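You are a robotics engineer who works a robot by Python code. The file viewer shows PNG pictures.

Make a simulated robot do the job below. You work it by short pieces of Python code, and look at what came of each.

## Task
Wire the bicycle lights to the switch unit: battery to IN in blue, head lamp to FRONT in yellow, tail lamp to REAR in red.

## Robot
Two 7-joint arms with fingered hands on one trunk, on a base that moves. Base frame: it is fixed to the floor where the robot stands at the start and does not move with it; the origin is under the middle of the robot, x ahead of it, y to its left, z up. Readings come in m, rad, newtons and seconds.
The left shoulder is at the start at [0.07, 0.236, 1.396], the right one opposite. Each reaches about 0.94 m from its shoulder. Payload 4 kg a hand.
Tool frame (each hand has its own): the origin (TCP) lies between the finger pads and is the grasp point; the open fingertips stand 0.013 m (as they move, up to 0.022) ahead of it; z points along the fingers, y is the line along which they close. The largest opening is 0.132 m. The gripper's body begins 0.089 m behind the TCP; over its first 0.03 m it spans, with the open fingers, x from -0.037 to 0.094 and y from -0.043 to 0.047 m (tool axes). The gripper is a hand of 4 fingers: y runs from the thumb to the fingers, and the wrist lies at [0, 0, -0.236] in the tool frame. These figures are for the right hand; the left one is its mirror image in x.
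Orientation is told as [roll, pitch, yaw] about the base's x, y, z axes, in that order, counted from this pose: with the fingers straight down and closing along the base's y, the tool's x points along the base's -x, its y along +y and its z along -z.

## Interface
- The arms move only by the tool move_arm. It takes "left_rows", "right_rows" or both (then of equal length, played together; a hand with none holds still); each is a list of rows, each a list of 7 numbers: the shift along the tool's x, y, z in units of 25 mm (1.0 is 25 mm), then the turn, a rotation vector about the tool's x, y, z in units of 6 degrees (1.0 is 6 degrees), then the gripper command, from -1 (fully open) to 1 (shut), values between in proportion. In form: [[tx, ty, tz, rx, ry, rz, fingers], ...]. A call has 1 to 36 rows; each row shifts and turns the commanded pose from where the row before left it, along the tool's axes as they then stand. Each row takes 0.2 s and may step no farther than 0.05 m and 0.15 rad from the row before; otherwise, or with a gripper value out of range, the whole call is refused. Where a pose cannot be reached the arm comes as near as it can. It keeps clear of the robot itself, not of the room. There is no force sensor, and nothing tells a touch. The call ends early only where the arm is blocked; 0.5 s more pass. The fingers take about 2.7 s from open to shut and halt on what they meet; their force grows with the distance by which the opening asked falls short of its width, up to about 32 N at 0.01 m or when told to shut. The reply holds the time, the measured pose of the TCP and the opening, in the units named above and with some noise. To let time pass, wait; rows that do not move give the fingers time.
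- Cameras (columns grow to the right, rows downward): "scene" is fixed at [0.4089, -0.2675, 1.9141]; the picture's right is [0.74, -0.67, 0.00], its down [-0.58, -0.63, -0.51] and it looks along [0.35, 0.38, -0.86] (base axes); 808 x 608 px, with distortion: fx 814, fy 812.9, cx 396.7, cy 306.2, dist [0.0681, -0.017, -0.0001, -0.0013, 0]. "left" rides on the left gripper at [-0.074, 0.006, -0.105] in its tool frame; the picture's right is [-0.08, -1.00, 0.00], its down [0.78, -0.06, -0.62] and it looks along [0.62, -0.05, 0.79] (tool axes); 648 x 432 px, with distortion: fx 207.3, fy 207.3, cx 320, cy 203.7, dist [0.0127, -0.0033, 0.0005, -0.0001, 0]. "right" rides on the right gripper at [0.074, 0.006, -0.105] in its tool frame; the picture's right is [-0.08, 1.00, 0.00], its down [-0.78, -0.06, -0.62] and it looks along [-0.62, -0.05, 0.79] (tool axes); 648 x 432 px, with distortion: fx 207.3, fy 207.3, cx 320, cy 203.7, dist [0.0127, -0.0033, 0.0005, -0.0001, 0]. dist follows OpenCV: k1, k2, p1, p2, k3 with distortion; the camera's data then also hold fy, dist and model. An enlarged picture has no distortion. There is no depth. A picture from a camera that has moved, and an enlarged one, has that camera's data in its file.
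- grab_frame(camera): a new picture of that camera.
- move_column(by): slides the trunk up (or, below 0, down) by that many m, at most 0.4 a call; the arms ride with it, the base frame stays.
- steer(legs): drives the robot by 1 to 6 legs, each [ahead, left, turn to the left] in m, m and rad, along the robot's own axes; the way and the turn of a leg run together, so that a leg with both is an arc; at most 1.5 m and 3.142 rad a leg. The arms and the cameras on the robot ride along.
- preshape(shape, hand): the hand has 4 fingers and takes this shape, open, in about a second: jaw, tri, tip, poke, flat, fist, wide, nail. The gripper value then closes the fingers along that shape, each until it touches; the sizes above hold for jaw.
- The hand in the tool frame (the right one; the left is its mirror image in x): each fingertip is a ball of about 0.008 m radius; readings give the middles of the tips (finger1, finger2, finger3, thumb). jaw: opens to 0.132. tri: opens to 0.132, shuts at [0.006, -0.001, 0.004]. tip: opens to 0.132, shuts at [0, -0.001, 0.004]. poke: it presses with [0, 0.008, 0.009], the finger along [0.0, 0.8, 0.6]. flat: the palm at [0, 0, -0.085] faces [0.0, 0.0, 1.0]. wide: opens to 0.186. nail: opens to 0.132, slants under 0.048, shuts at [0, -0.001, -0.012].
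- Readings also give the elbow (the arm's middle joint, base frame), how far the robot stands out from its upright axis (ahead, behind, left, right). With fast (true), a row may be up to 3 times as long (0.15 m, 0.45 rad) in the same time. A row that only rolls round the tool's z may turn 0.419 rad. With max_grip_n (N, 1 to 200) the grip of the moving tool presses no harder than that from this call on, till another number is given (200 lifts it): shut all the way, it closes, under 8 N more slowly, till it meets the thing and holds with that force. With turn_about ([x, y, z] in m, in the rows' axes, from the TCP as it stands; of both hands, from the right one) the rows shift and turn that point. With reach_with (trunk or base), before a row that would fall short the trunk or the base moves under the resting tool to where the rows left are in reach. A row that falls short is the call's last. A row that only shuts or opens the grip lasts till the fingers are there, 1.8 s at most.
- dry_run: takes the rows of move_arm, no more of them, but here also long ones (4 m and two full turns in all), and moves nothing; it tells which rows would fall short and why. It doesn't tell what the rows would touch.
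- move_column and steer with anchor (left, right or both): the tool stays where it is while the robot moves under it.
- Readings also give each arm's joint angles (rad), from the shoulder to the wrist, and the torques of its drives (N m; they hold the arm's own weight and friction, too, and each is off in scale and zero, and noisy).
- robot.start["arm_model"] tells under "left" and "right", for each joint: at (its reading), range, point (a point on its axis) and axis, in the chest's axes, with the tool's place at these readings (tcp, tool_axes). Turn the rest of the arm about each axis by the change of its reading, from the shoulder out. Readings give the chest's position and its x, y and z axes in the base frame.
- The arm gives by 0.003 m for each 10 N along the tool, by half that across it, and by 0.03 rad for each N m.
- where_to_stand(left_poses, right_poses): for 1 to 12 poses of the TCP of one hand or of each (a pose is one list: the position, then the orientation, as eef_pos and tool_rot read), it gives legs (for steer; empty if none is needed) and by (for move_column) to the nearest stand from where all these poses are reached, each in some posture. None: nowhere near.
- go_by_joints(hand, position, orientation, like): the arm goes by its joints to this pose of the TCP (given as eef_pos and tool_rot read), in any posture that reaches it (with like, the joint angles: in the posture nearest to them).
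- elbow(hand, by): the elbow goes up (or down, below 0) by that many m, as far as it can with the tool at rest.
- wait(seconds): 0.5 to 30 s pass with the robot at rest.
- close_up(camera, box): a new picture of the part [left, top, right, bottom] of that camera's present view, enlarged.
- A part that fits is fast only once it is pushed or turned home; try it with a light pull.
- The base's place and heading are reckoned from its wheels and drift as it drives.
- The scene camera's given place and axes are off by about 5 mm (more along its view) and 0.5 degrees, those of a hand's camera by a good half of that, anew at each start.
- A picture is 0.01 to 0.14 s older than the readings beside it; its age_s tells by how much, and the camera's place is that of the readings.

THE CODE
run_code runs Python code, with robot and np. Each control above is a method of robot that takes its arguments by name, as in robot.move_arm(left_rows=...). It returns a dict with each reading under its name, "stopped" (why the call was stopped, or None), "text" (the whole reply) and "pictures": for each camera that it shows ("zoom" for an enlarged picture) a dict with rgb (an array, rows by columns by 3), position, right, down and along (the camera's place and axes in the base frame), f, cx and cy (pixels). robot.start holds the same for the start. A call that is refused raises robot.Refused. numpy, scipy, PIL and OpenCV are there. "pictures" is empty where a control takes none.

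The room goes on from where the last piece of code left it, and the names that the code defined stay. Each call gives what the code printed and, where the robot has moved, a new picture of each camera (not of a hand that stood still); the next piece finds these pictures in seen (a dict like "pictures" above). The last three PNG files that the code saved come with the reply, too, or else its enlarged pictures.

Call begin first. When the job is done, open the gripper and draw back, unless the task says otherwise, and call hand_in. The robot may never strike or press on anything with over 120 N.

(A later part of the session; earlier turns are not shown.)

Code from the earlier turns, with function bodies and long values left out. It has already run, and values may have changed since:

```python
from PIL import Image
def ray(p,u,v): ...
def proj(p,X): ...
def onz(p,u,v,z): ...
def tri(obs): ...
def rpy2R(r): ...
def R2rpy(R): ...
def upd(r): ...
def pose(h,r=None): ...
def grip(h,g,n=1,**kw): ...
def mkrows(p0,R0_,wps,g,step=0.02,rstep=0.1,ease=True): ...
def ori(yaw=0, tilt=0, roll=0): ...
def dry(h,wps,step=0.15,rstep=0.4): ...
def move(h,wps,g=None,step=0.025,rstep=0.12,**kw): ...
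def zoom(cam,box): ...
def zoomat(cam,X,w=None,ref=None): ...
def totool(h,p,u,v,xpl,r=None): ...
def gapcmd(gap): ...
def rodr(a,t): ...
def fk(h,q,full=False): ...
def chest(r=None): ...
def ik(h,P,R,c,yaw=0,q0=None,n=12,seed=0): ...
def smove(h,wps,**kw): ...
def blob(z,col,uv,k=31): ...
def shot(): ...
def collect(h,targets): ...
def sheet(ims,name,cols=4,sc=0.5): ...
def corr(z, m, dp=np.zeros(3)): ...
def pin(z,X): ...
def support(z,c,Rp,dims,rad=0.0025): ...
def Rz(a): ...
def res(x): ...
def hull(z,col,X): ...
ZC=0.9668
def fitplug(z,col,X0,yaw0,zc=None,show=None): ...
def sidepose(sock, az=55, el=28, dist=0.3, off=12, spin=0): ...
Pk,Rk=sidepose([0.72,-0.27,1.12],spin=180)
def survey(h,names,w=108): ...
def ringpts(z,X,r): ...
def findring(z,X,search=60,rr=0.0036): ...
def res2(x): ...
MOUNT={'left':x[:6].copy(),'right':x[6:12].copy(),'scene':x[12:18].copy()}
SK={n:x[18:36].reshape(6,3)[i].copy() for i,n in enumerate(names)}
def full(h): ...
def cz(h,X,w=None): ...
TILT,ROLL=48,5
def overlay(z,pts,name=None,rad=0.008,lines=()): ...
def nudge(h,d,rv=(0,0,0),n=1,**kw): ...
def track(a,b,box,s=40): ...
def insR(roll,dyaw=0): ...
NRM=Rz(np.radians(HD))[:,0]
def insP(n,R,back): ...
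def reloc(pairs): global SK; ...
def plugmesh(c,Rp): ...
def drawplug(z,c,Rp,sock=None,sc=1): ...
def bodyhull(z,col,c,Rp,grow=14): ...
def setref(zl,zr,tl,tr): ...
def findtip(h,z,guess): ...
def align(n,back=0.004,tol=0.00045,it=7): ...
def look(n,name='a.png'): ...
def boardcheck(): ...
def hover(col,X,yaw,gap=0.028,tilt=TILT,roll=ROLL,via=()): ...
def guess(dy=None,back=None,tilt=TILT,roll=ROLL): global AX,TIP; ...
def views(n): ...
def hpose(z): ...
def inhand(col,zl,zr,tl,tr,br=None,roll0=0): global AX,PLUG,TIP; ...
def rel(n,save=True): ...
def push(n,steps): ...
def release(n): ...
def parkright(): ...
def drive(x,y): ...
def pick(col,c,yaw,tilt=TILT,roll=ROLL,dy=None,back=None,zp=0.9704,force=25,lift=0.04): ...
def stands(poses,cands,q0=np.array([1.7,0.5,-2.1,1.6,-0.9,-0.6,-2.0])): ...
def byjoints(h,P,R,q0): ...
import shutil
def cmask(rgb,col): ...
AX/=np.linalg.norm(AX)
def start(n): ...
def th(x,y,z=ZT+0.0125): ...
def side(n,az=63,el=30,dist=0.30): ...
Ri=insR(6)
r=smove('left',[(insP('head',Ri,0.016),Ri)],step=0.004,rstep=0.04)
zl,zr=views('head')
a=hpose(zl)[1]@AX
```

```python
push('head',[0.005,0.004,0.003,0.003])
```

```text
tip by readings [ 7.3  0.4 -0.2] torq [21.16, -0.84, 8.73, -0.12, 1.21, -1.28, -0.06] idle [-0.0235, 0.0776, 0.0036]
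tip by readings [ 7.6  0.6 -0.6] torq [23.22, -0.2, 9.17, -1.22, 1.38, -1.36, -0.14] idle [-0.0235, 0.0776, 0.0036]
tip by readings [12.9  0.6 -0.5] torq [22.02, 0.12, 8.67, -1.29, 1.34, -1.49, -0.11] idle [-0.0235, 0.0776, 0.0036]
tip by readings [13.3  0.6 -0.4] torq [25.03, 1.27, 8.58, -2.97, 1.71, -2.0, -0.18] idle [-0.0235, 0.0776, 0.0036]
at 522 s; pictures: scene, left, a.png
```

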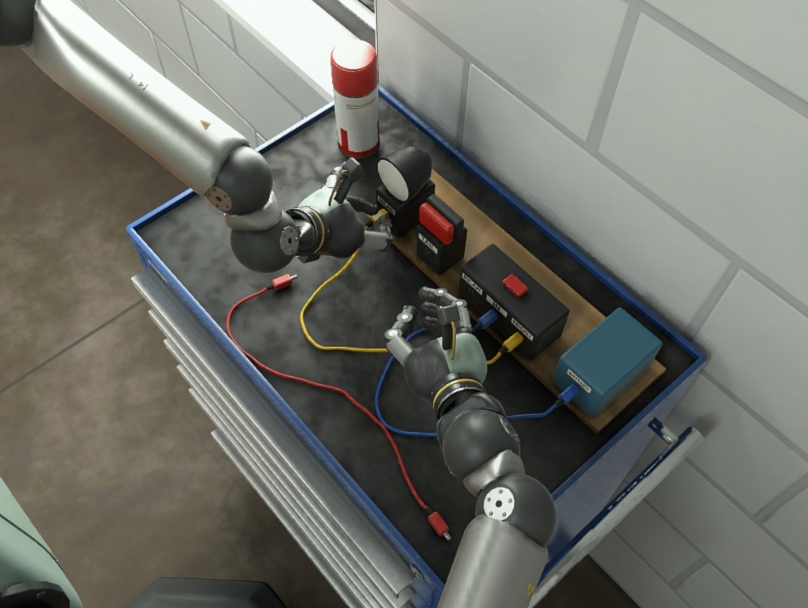

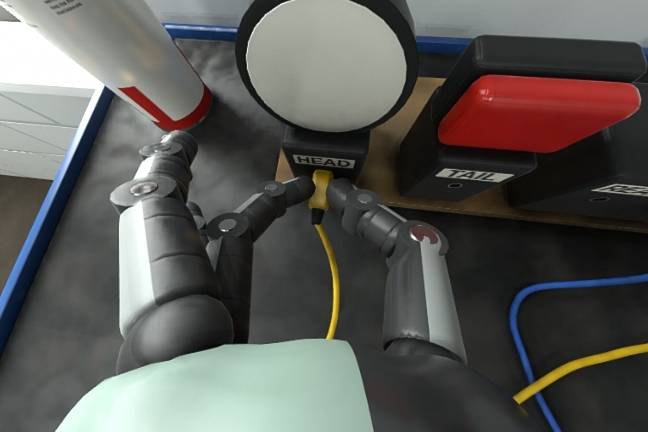

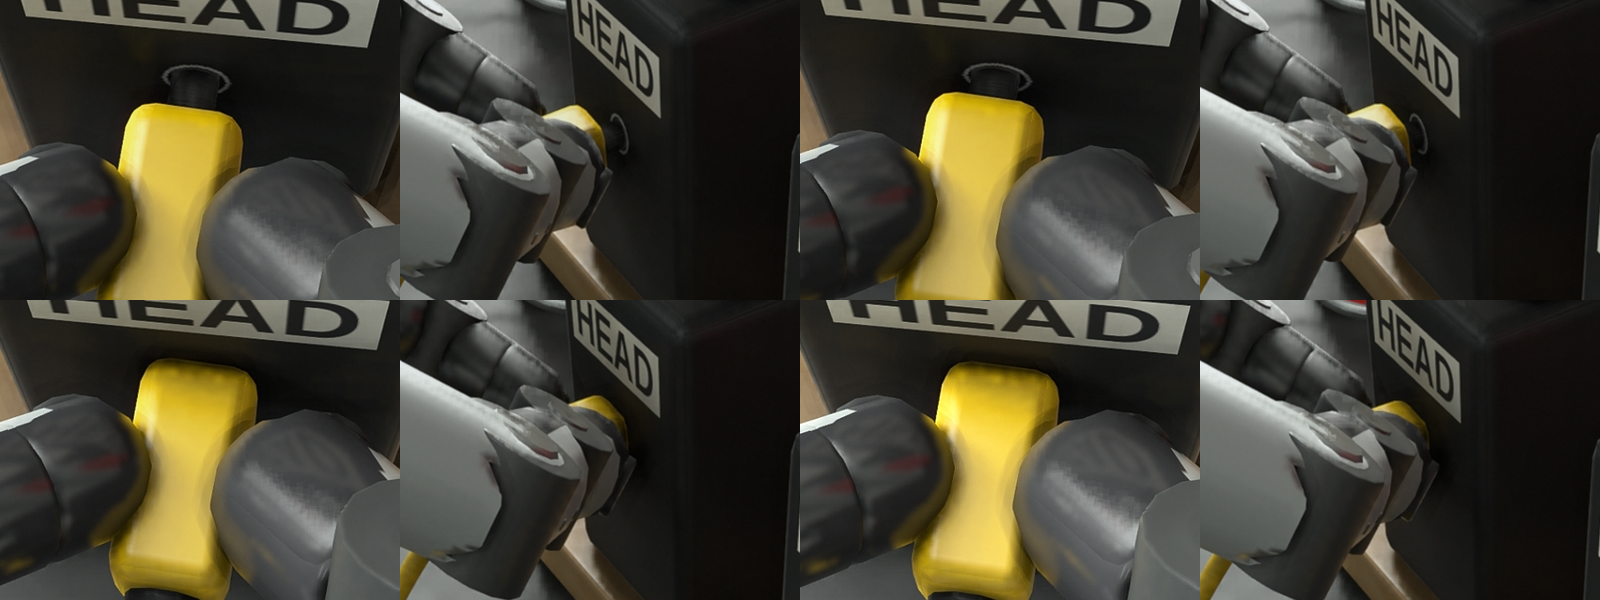

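```python
push('head',[0.001,-0.0108,0.008,-0.0045])
release('head')
r=smove('left',[([0.76,0.27,1.10],ori(3,48,5)),([0.72,0.30,1.13],ori(0,35,0))]);print(r['left_joint angles'])
parkright()
```

```text
tip by readings [13.4  0.7 -0.6] torq [25.04, 1.29, 8.4, -4.07, 1.5, -2.03, -0.22] idle [-0.0235, 0.0776, 0.0036]
tip by readings [10.3  1.5 -0.2] torq [18.3, 0.73, 5.27, 2.59, 0.29, -0.53, -0.13] idle [-0.0223, 0.0767, 0.0034]
tip by readings [12.2 -0.1 -1.4] torq [22.05, 0.47, 7.46, -1.65, 1.07, -1.25, -0.17] idle [-0.023, 0.078, 0.004]
tip by readings [11.9  0.1 -1.1] torq [20.69, 0.93, 6.2, 0.58, 0.75, -1.08, -0.17] idle [-0.023, 0.078, 0.004]
tip by readings [-4.5  0.3 43.4] torq [18.74, -0.71, 7.22, 2.18, 0.45, -0.8, -0.07] idle [-0.0238, 0.0995, -0.0103]
left at [0.7192 0.302  1.1306] err mm [-0.8  2.   0.6] deg [-0.1  0.3  0.4] gap 0.0241
[1.801, 0.867, -1.927, 2.327, -1.241, -0.616, -1.738]
right at [ 0.6722 -0.2393  1.1379] err mm [-1.3 -0.2 -2.1] deg [ 0.1 -0.2  0.2] gap 0.0047
at 538 s; pictures: scene, right, left, a.png, b.png
```

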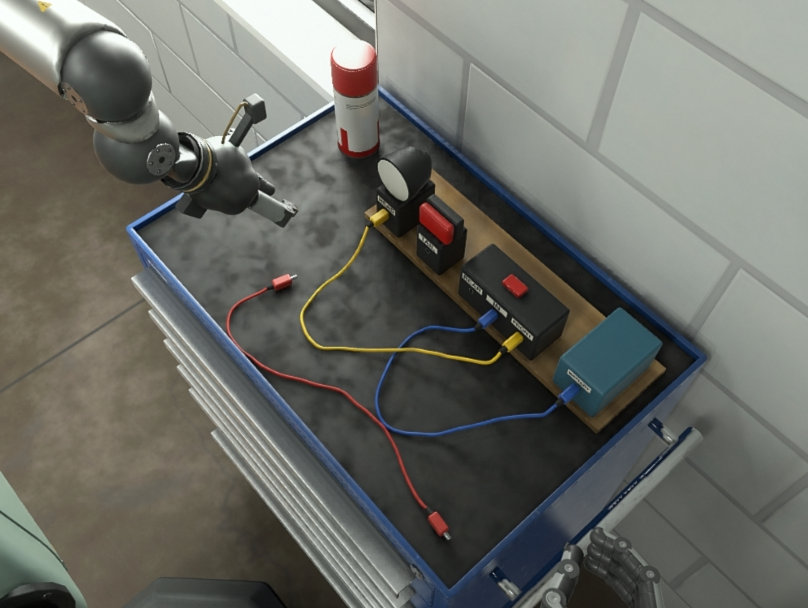

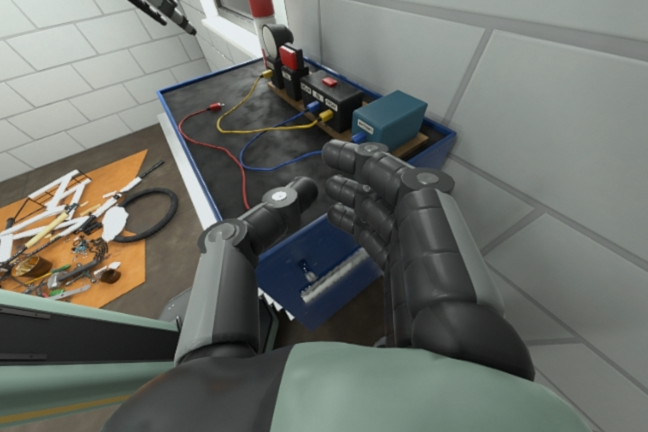

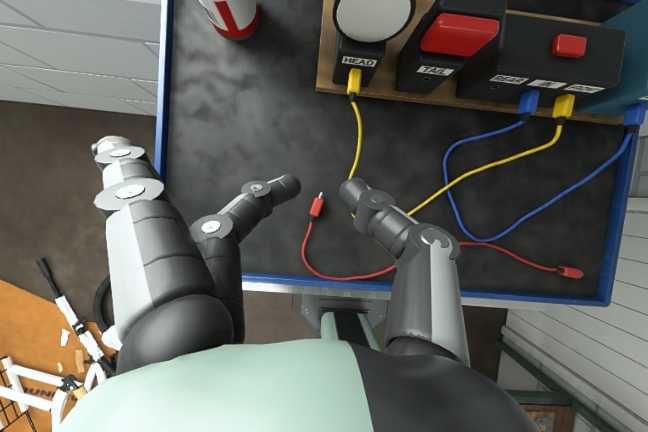

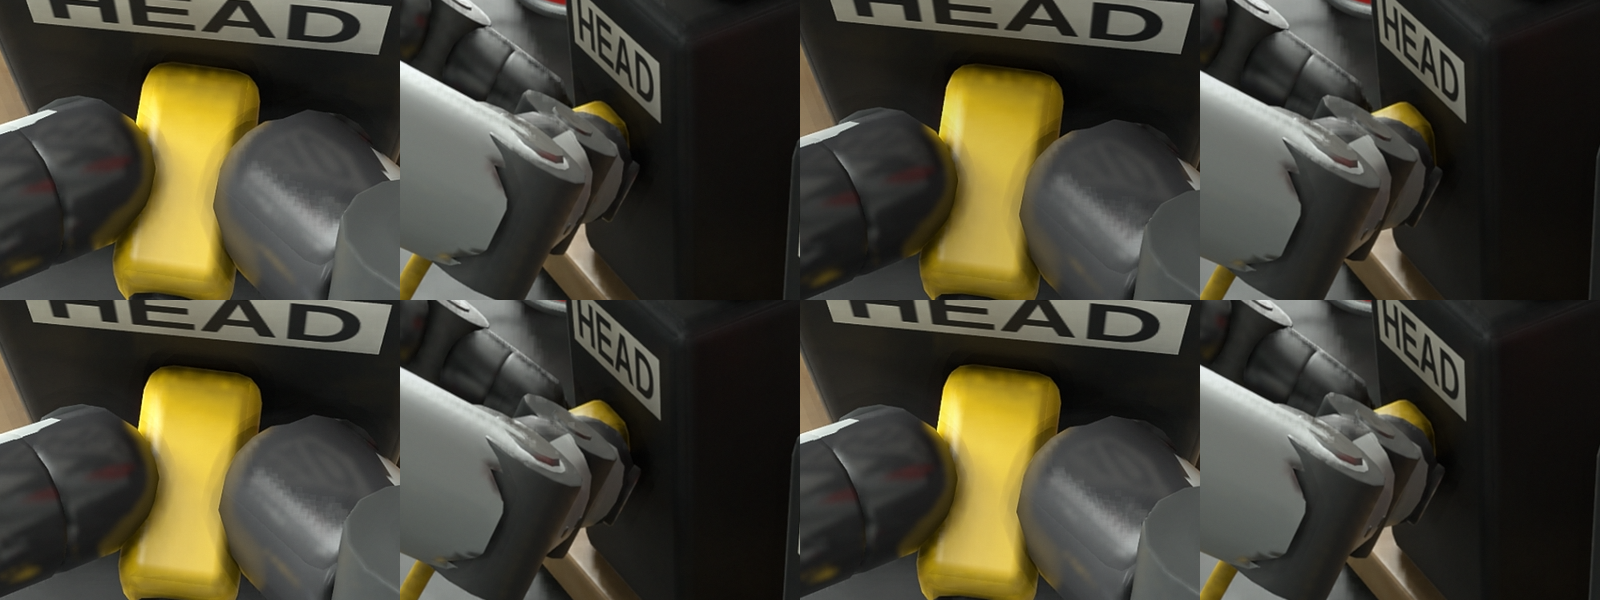

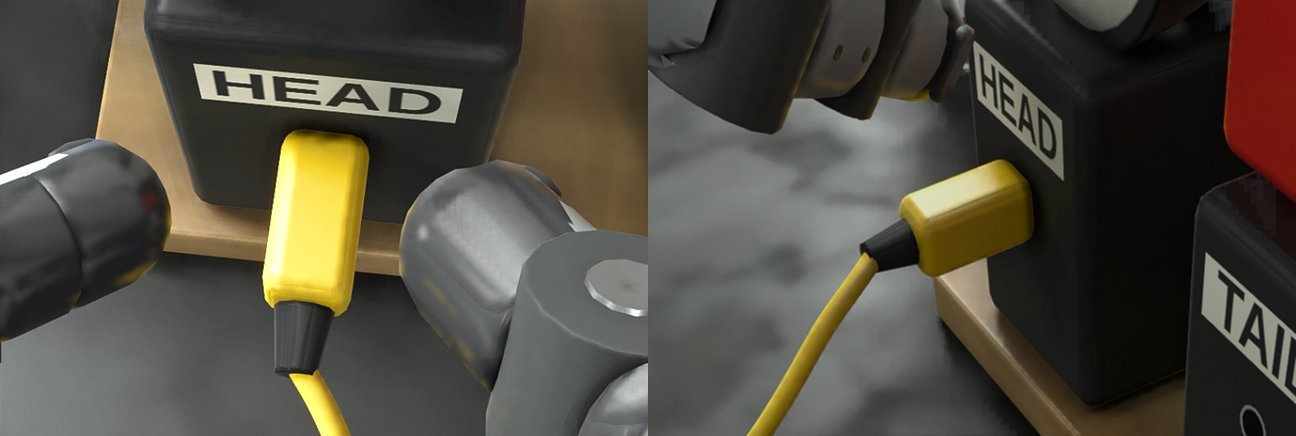

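```python
Sc=corr(seen['scene'],MOUNT['scene']);X=onz(Sc,438,524,ZC)
cR,yR=fitplug(cz('scene',X),'red',X,-1.7,show='a.png')
X=onz(Sc,282,283,ZC);cL,yL=fitplug(cz('scene',X),'red',X,-0.4,show='b.png')
hd=np.degrees(yR)+2
print('rim',onz(Sc,405,538,0.973),onz(Sc,399,541,0.973))
poses=[(cR+[0,0,0.008],ori(hd,10,2)),(cR+[0,0,0.1],ori(hd,10,2)),([0.775,0.165,0.976],ori(20,10,2)),([0.775,0.165,0.976],ori(10,48,5)),(insP('rear',insR(4),-0.01),insR(4)),(insP('tail',insR(22),-0.01),insR(22))]
stands(poses,[(0.2035,0.09,1.426),(0.2,0.04,1.426),(0.15,0.04,1.426),(0.15,0.0,1.426),(0.12,0.05,1.40)])
print(dry('left',[([0.68,0.1,1.13],ori(-40,15,2)),(cR+[0,0,0.1],ori(hd,10,2)),(cR+[0,0,0.008],ori(hd,10,2))],0.05,0.2))
```

```text
plug [ 0.6292 -0.0928] yaw -96.8 rms px 0.4
plug [0.6994 0.2948] yaw -15.7 rms px 0.7
rim [ 0.5882 -0.0804  0.973 ] [ 0.5808 -0.0783  0.973 ]
(0.2035, 0.09, 1.426) [0.0, 0.06, 0.33, 0.13, 0.53, 0.41]
(0.2, 0.04, 1.426) [0.0, 0.04, 0.34, 0.41, 0.59, 0.42]
(0.15, 0.04, 1.426) [0.0, 0.0, 0.34, 0.55, 0.68, 0.54]
(0.15, 0.0, 1.426) [0.0, 0.0, 0.35, 0.66, 0.63, 0.57]
(0.12, 0.05, 1.4) [0.0, 0.0, 0.32, 0.49, 0.65, 0.53]
every row is in reach
left fingertips at the last pose, as now bent (base frame): [[0.726, -0.121, 0.991], [0.649, -0.094, 0.969], [0.733, -0.076, 0.985], [0.607, -0.09, 0.969]]
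at 538 s; pictures: scene, a.png, b.png
```

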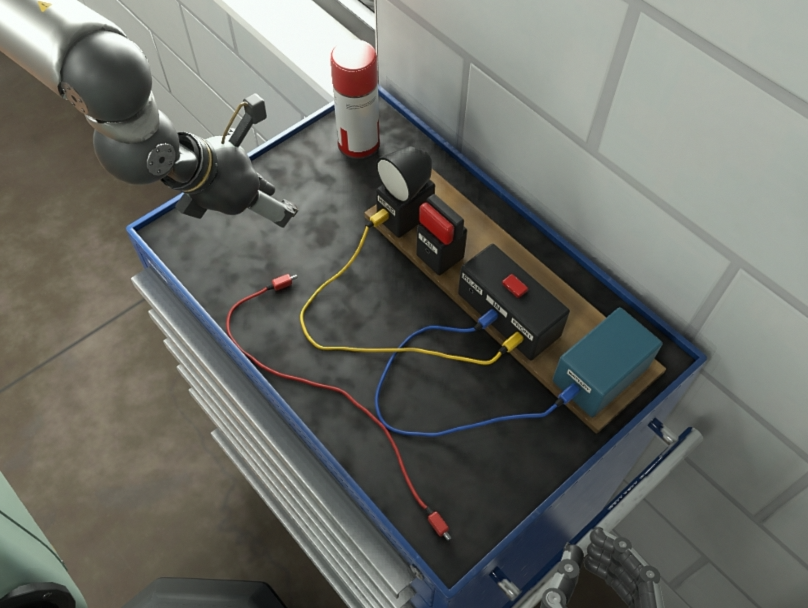

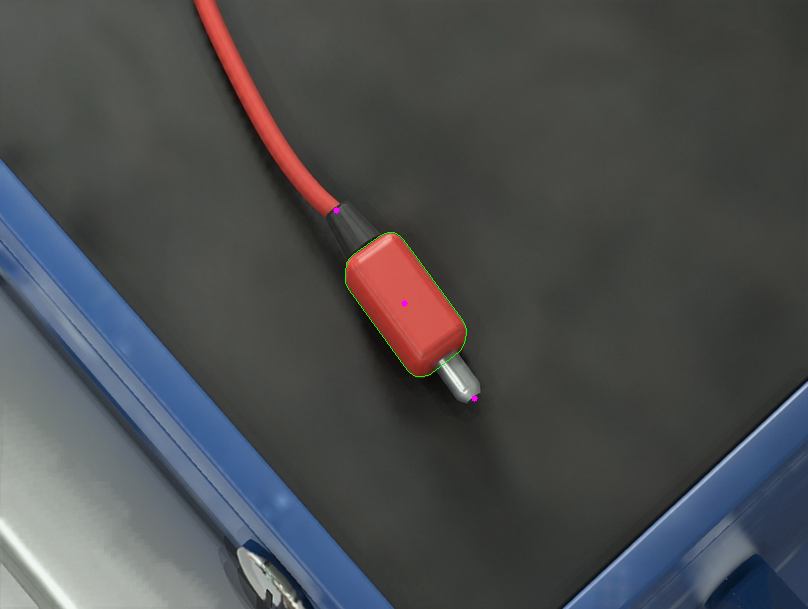

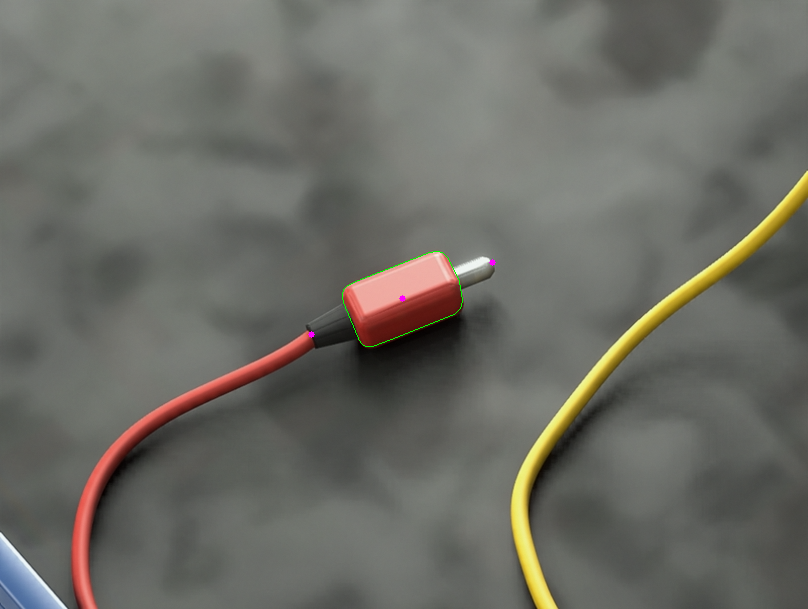

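```python
smove('right',[([0.62,-0.40,1.15],Rk)])
DY=5
cR,yR=hover('red',cR,yR,tilt=12,roll=2,gap=0.024,via=[([0.68,0.1,1.13],ori(-40,15,2))])
pick('red',cR,yR,tilt=12,roll=2,dy=5,back=0.001,zp=0.9712,force=20,lift=0.05)
DY=6
```

```text
right at [ 0.6218 -0.3988  1.152 ] err mm [1.8 1.2 2. ] deg [ 0.3 -0.2 -0.3] gap 0.0047
left at [ 0.6311 -0.0841  1.0014] err mm [ 0.5  2.7 -0.3] deg [ 0.3 -0.3 -0.3] gap 0.0241
[1.658, -0.192, -2.063, 1.52, -0.862, 0.045, -3.025]
plug [ 0.6295 -0.0933] yaw -97.2 rms px 0.5
left at [ 0.6312 -0.0939  0.9822] err mm [ 0.7 -2.6  0.1] deg [-0.1 -0.  -0.1] gap 0.0241
plug [ 0.6289 -0.0933] yaw -97.5 rms px 0.9
plug [ 0.6296 -0.0931] yaw -97.4 rms px 0.9
pinch rel plug mm [-1.9 -0.7  5.1] TCP z 0.976793167487749 0.976 [17.5, 1.22, 5.22, 0.42, 0.14, -0.23, -0.17]
[[-0.0234, 0.0795, 0.0037], [-0.0008, 0.0112, 0.0052], [0.023, 0.0875, -0.0014], [-0.0009, -0.0129, 0.0031]] 0.01
gap 0.0096
at 553 s; pictures: scene, right, left, b.png, a.png
```

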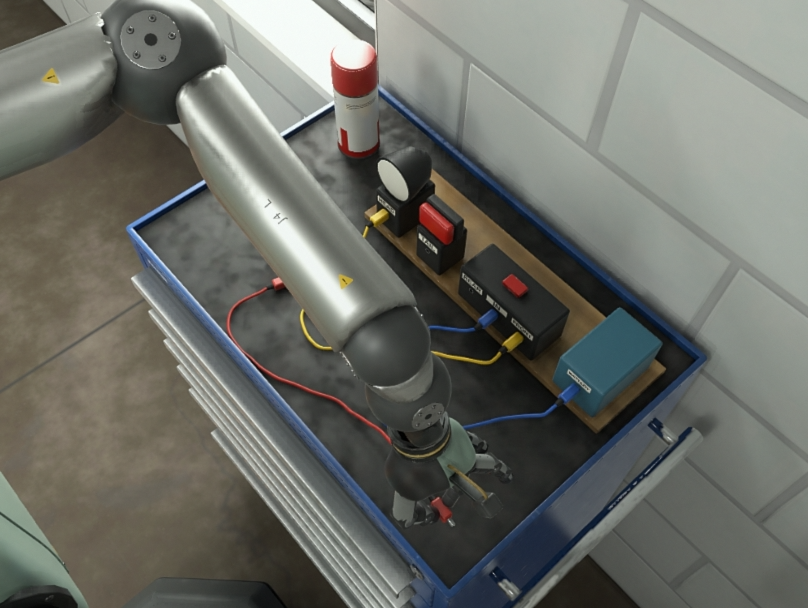

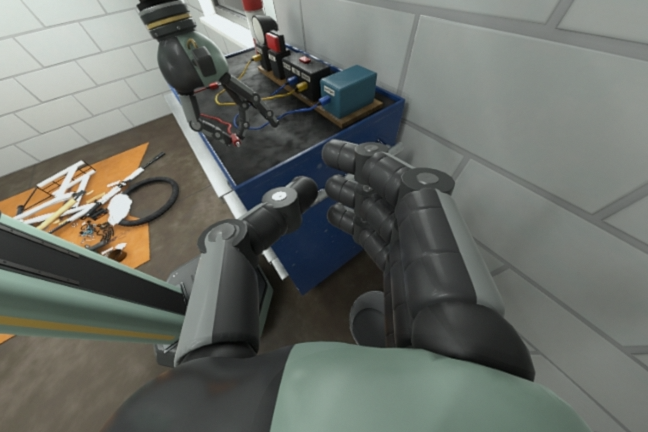

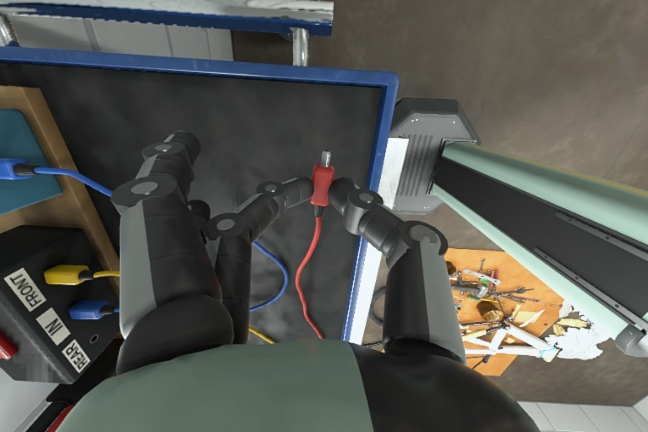

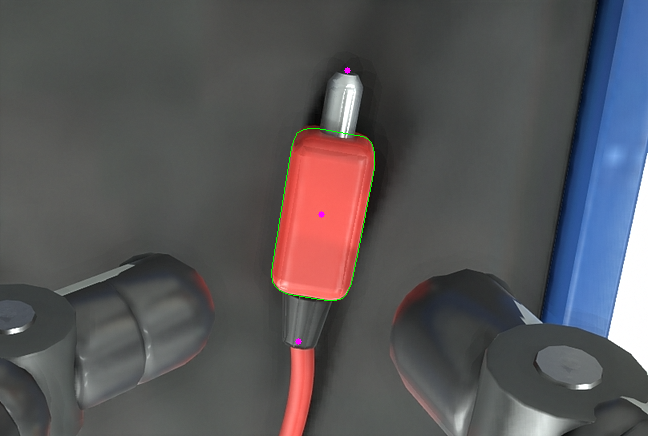

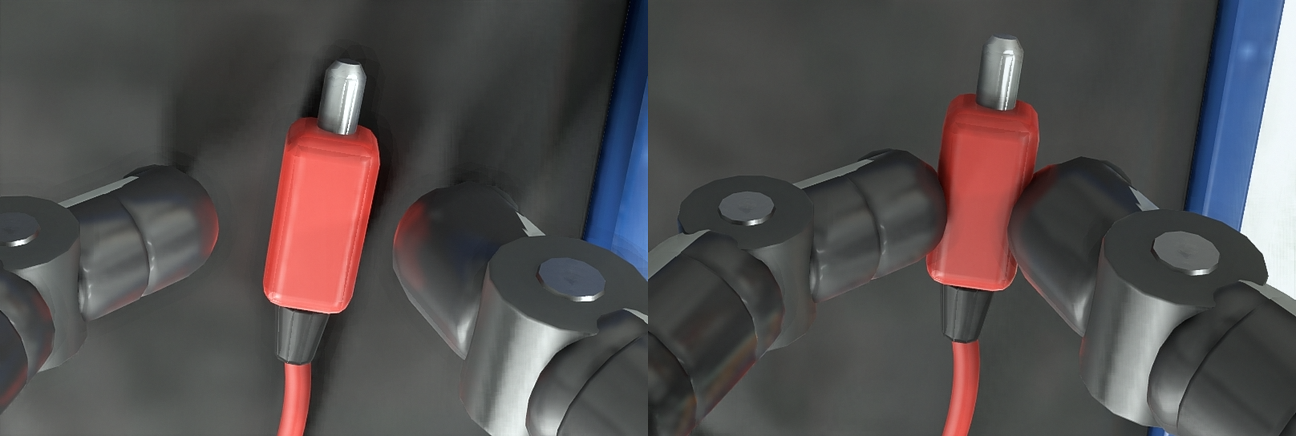

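```python
Rs=ori(15,20,5)
r=smove('left',[([0.66,-0.08,1.08],ori(-75,14,3)),([0.72,-0.02,1.09],ori(-40,20,4)),([0.755,0.08,1.08],ori(-5,25,5)),([0.772,0.163,1.04],Rs),([0.772,0.163,0.995],Rs)],step=0.012,rstep=0.08)
print(r['left_joint angles'])
```

```text
left at [0.7706 0.162  0.997 ] err mm [-1.4 -1.   2. ] deg [-0.1  0.3 -0.2] gap 0.0096
[1.614, 0.161, -2.056, 1.571, -1.21, -0.295, -1.475]
at 560 s; pictures: scene, left
```

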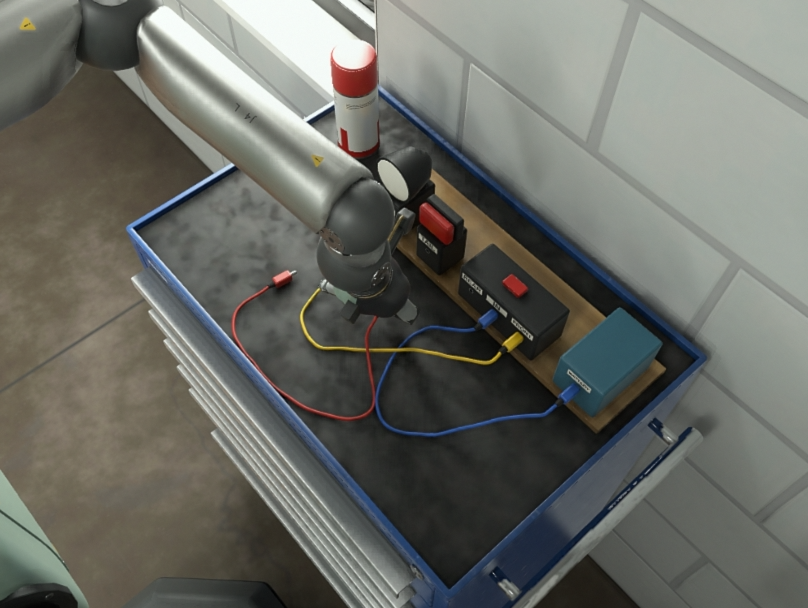

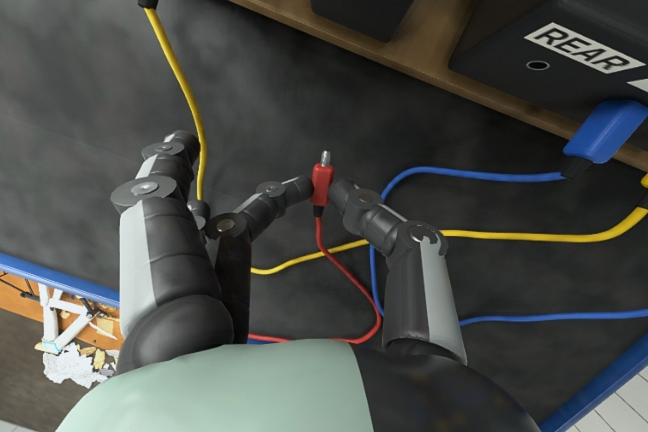

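```python
Rs=ori(12,20,7)
r=smove('left',[([0.772,0.176,0.995],Rs),([0.772,0.176,0.9795],Rs)],step=0.005)
grip('left',gapcmd(0.026),n=3)
r=smove('left',[([0.77,0.176,1.02],Rs),([0.755,0.176,1.06],ori(10,45,5))])
X=np.array([0.776,0.175,ZC]);z=cz('left',X,w=160);cR,yR=fitplug(z,'red',X,0.2,show='a.png')
```

```text
left at [0.7735 0.1751 0.9779] err mm [ 1.5 -0.9 -1.6] deg [-0.  -0.2  0.3] gap 0.0096
left at [0.7549 0.1763 1.0609] err mm [-0.1  0.3  0.9] deg [0.4 0.  0. ] gap 0.0263
plug [0.7776 0.1811] yaw 24.8 rms px 1.6
at 566 s; pictures: scene, left, a.png
```

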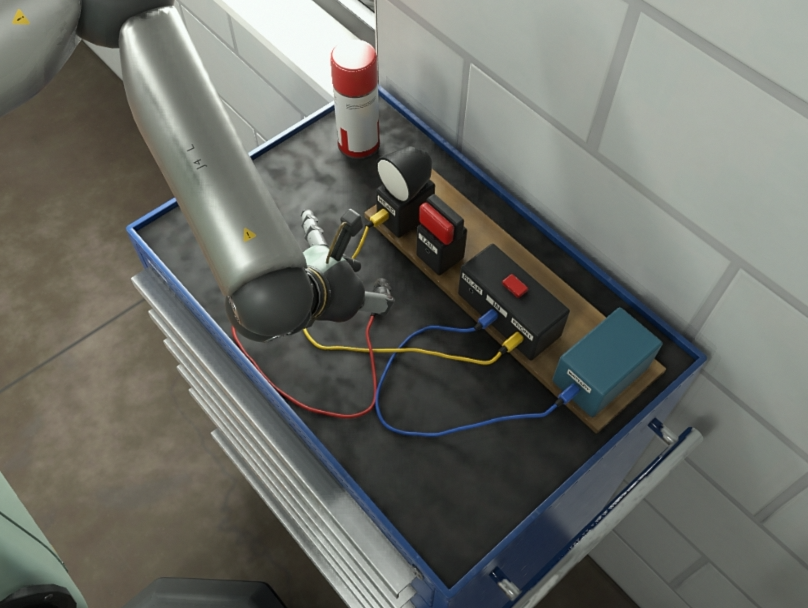

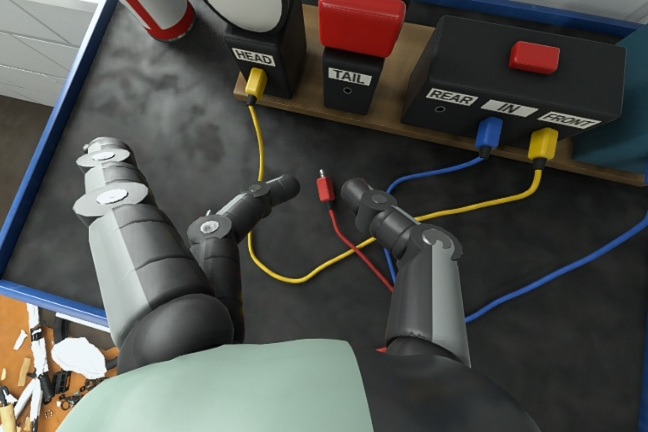

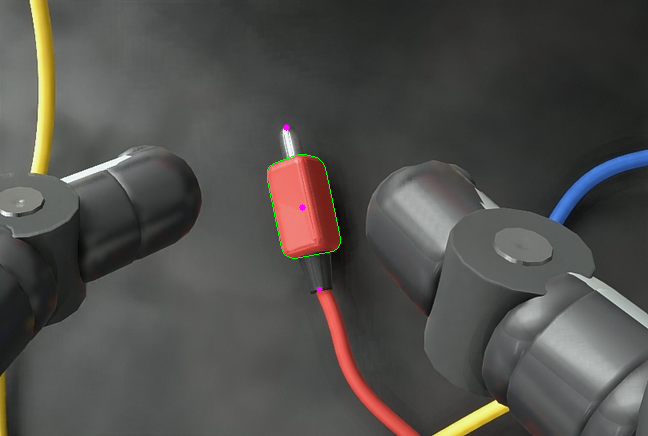

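```python
smove('left',[([0.76,0.22,1.10],ori(10,45,5))])
drive(0.15,-0.01)
DY=7
cR,yR=hover('red',cR,yR,gap=0.028)
zs=cz('scene',cR);zr=cz('right',cR)
sheet([zs['rgb'][150:450,250:560],zr['rgb'][70:370,170:480]],'a.png',cols=2,sc=2)
```

```text
left at [0.7617 0.2207 1.0992] err mm [ 1.7  0.7 -0.8] deg [-0.3 -0.1 -0.2] gap 0.0263
base [0.1488, -0.008, 0.003] [0.7089, 0.1193, 1.1002] [0.5678, -0.5004, 1.1499]
left at [0.7694 0.1774 1.0012] err mm [-0.1 -0.3  1. ] deg [ 0.  -0.  -0.1] gap 0.0263
[1.637, 0.07, -2.367, 1.573, -1.292, -0.628, -0.97]
plug [0.7766 0.1823] yaw 25.6 rms px 2.5
at 572 s; pictures: scene, right, left, b.png, a.png
```

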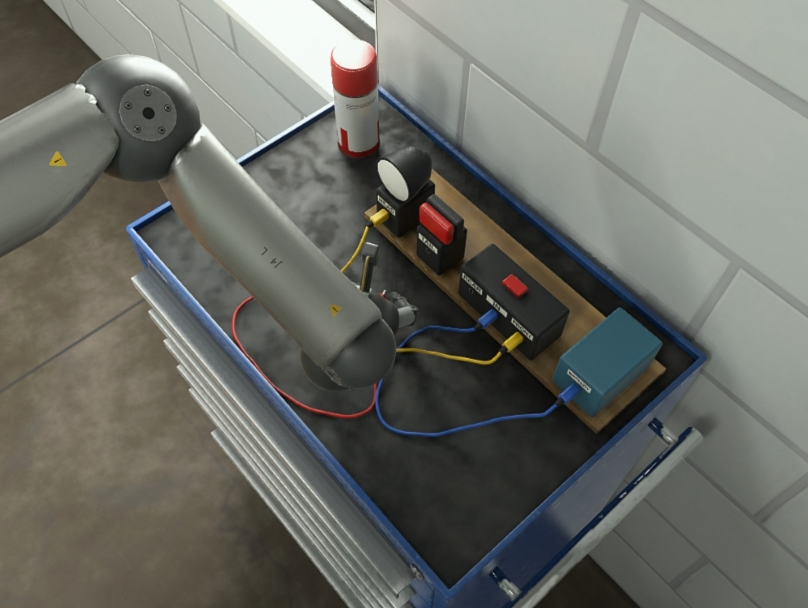

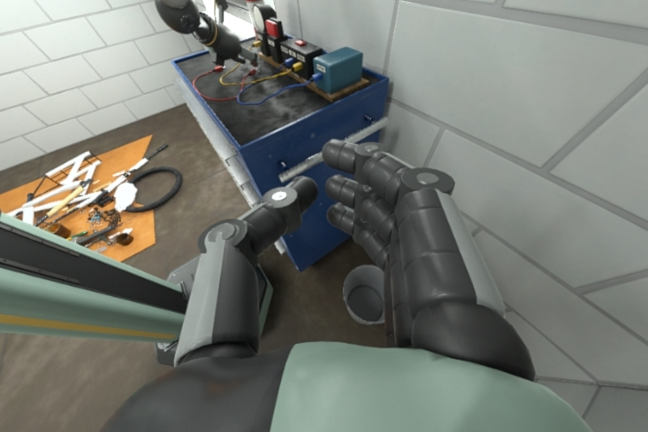

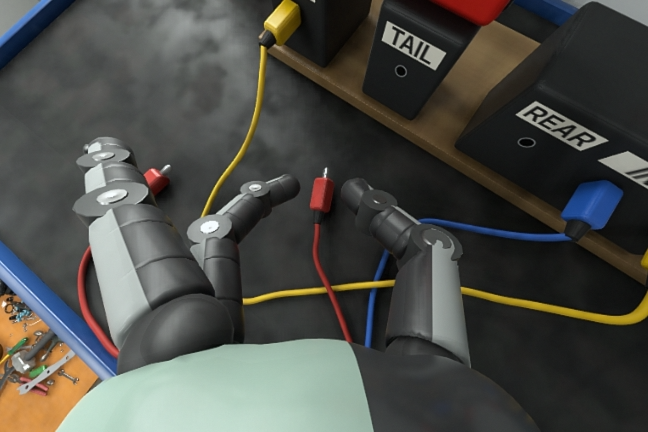

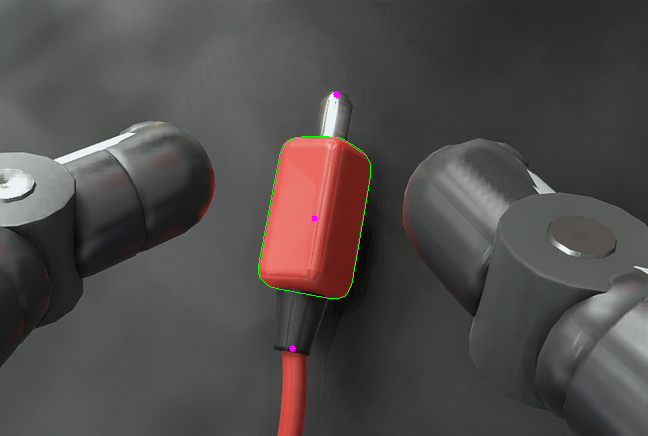

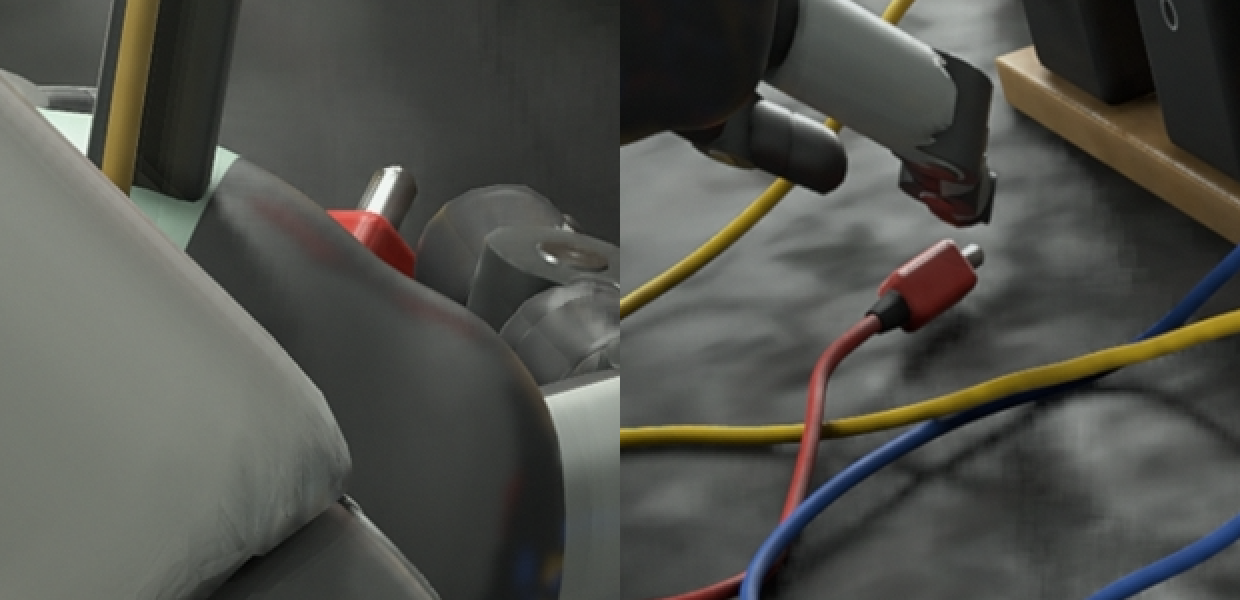

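```python
pick('red',cR,yR,dy=7,back=0.006,force=25,lift=0.035)
```

```text
left at [0.768  0.1767 0.9783] err mm [ 0.3 -1.6 -1.5] deg [-0.1 -0.1  0.1] gap 0.0263
plug [0.7768 0.1819] yaw 25.8 rms px 3.4
plug [0.7774 0.1819] yaw 25.6 rms px 3.6
pinch rel plug mm [-5.2  0.2  4.9] TCP z 0.9751237945653423 0.9754 [18.45, 0.15, 2.99, 1.14, -0.37, -0.03, -0.15]
[[-0.023, 0.0776, 0.0029], [0.0001, 0.0095, 0.004], [0.023, 0.0883, -0.0024], [0.0003, -0.0157, 0.0023]] 0.0114
gap 0.0114
at 579 s; pictures: scene, left, a.png
```

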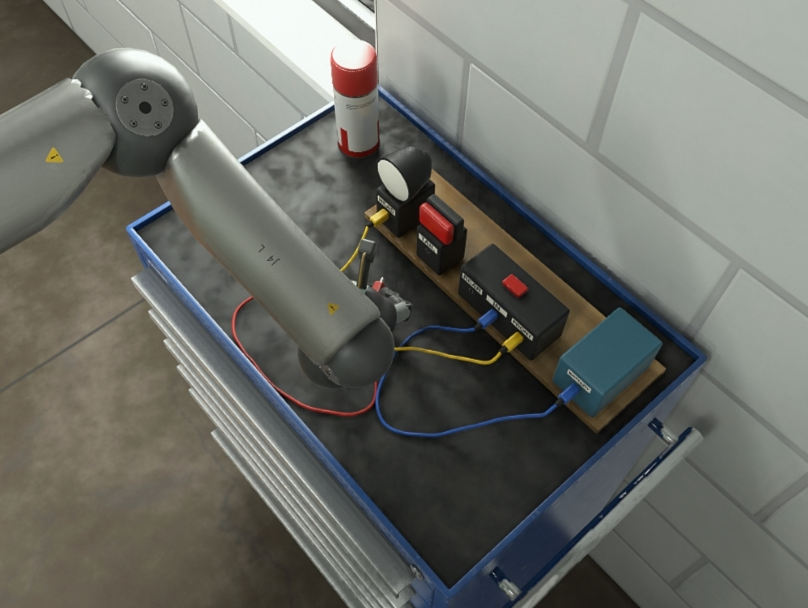

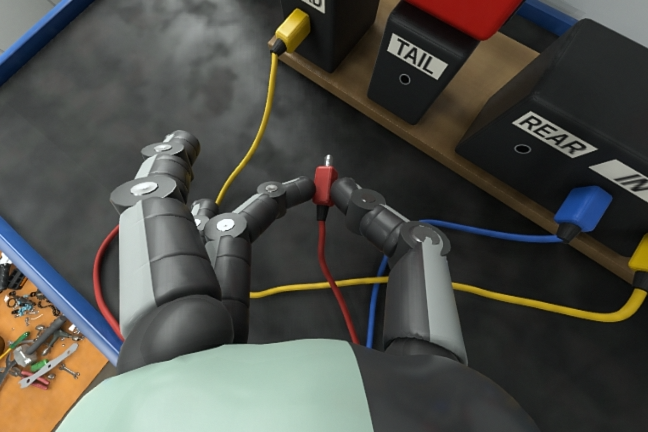

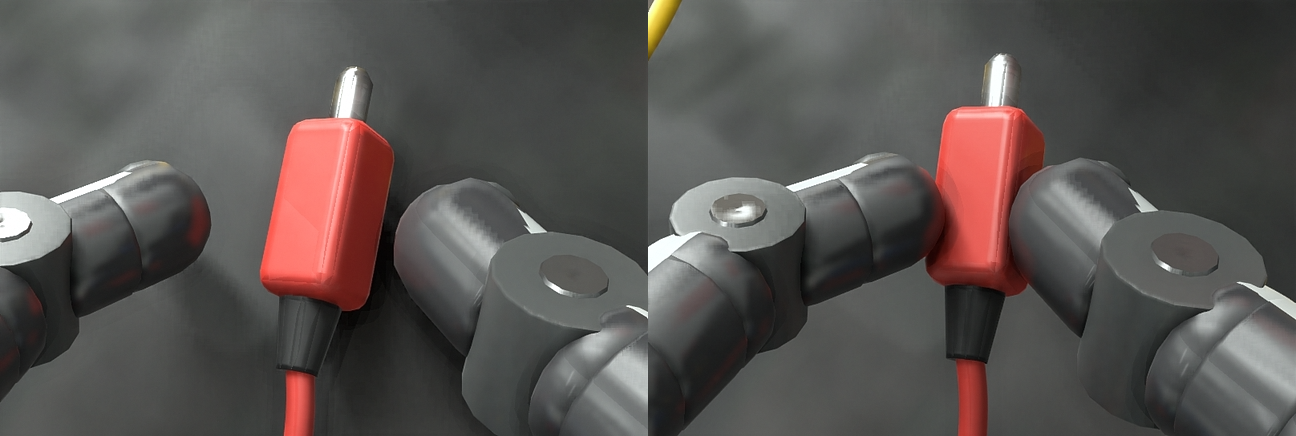

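```python
guess(dy=7,back=0.005);Ri=insR(5)
r=smove('left',[([0.765,0.16,1.05],ori(15,TILT,6)),(insP('rear',Ri,0.045)+[0,0,0.03],Ri),(insP('rear',Ri,0.035),Ri)],step=0.012,rstep=0.06);print(r['left_joint angles'])
side('rear')
reloc([('left','rear'),('left','tail'),('right','rear')])
r=smove('left',[(insP('rear',Ri,0.02),Ri)],step=0.006)
zl,zr=views('rear')
```

```text
left at [0.7974 0.0934 1.016 ] err mm [ 0.8 -2.  -1. ] deg [0.  0.1 0.3] gap 0.0113
[1.599, 0.229, -2.199, 1.662, -0.984, -0.866, -1.637]
right at [ 0.7722 -0.0732  1.0492] err mm [ 0.3 -0.7 -1.9] deg [ 0.2  0.  -0.3] gap 0.0047
left rear 79 [-13.8   5. ]
left tail 79 [-13.    4.5]
right rear 41 [-6. -2.]
shift mm [-0.7549  1.4534 -0.0358] res [ 0.1 -0.1  0.  -0.1 -0.2  0.1 -0.1]
left at [0.8101 0.0979 1.0191] err mm [-0.8  1.3  2.2] deg [-0.1 -0.  -0.1] gap 0.0
guess px [[350.407   74.2914]] [[324.0779 217.1532]]
at 590 s; pictures: scene, right, left, a.png, b.png
```

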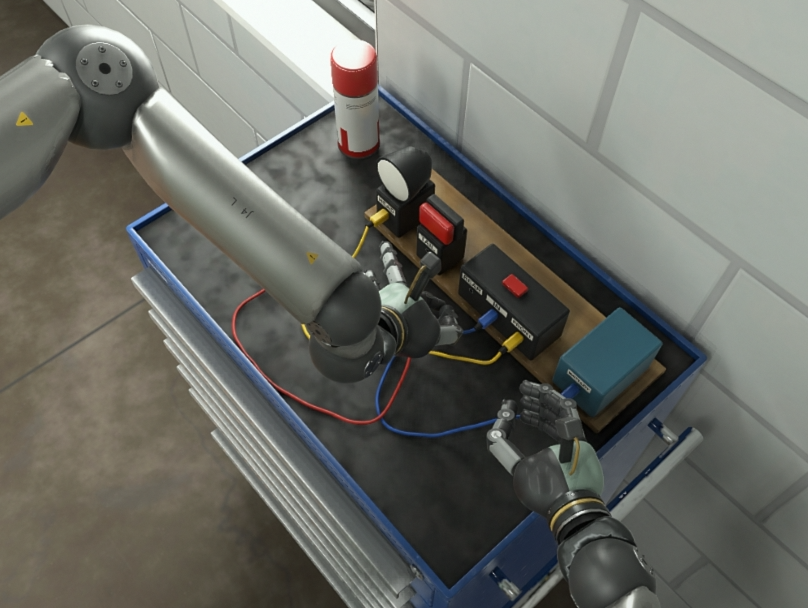

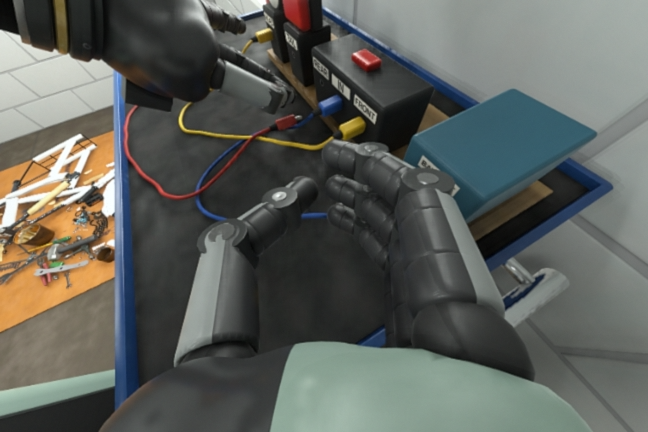

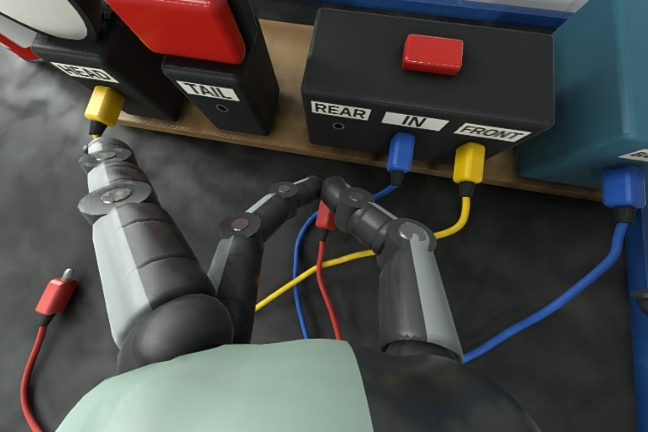

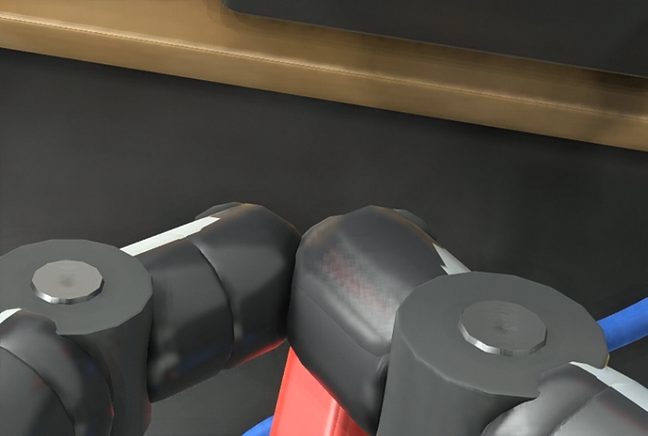

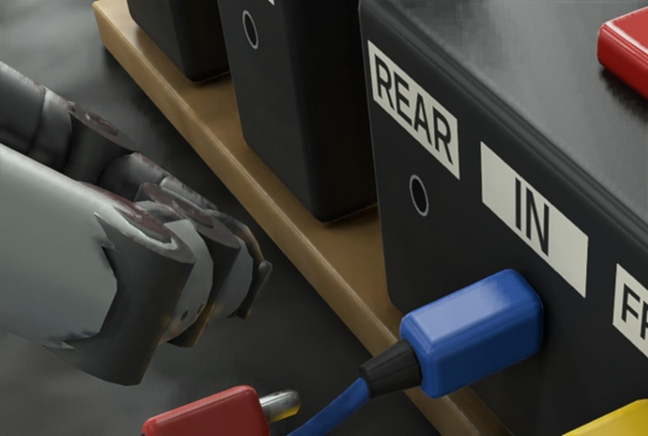

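```python
P,R=pose('left')
r=smove('left',[(P+[-0.01,0.0,0.06],R)])
grip('left',gapcmd(0.05),n=2)
X=np.array([0.795,0.085,0.98])
zl=cz('left',X,w=150);zr=cz('right',X,w=150)
Image.fromarray(zl['rgb']).save('a.png');Image.fromarray(zr['rgb']).save('b.png')
```

```text
left at [0.7994 0.0977 1.0777] err mm [-0.7 -0.2 -1.4] deg [-0.1 -0.1  0. ] gap 0.0
at 592 s; pictures: scene, left, a.png, b.png
```

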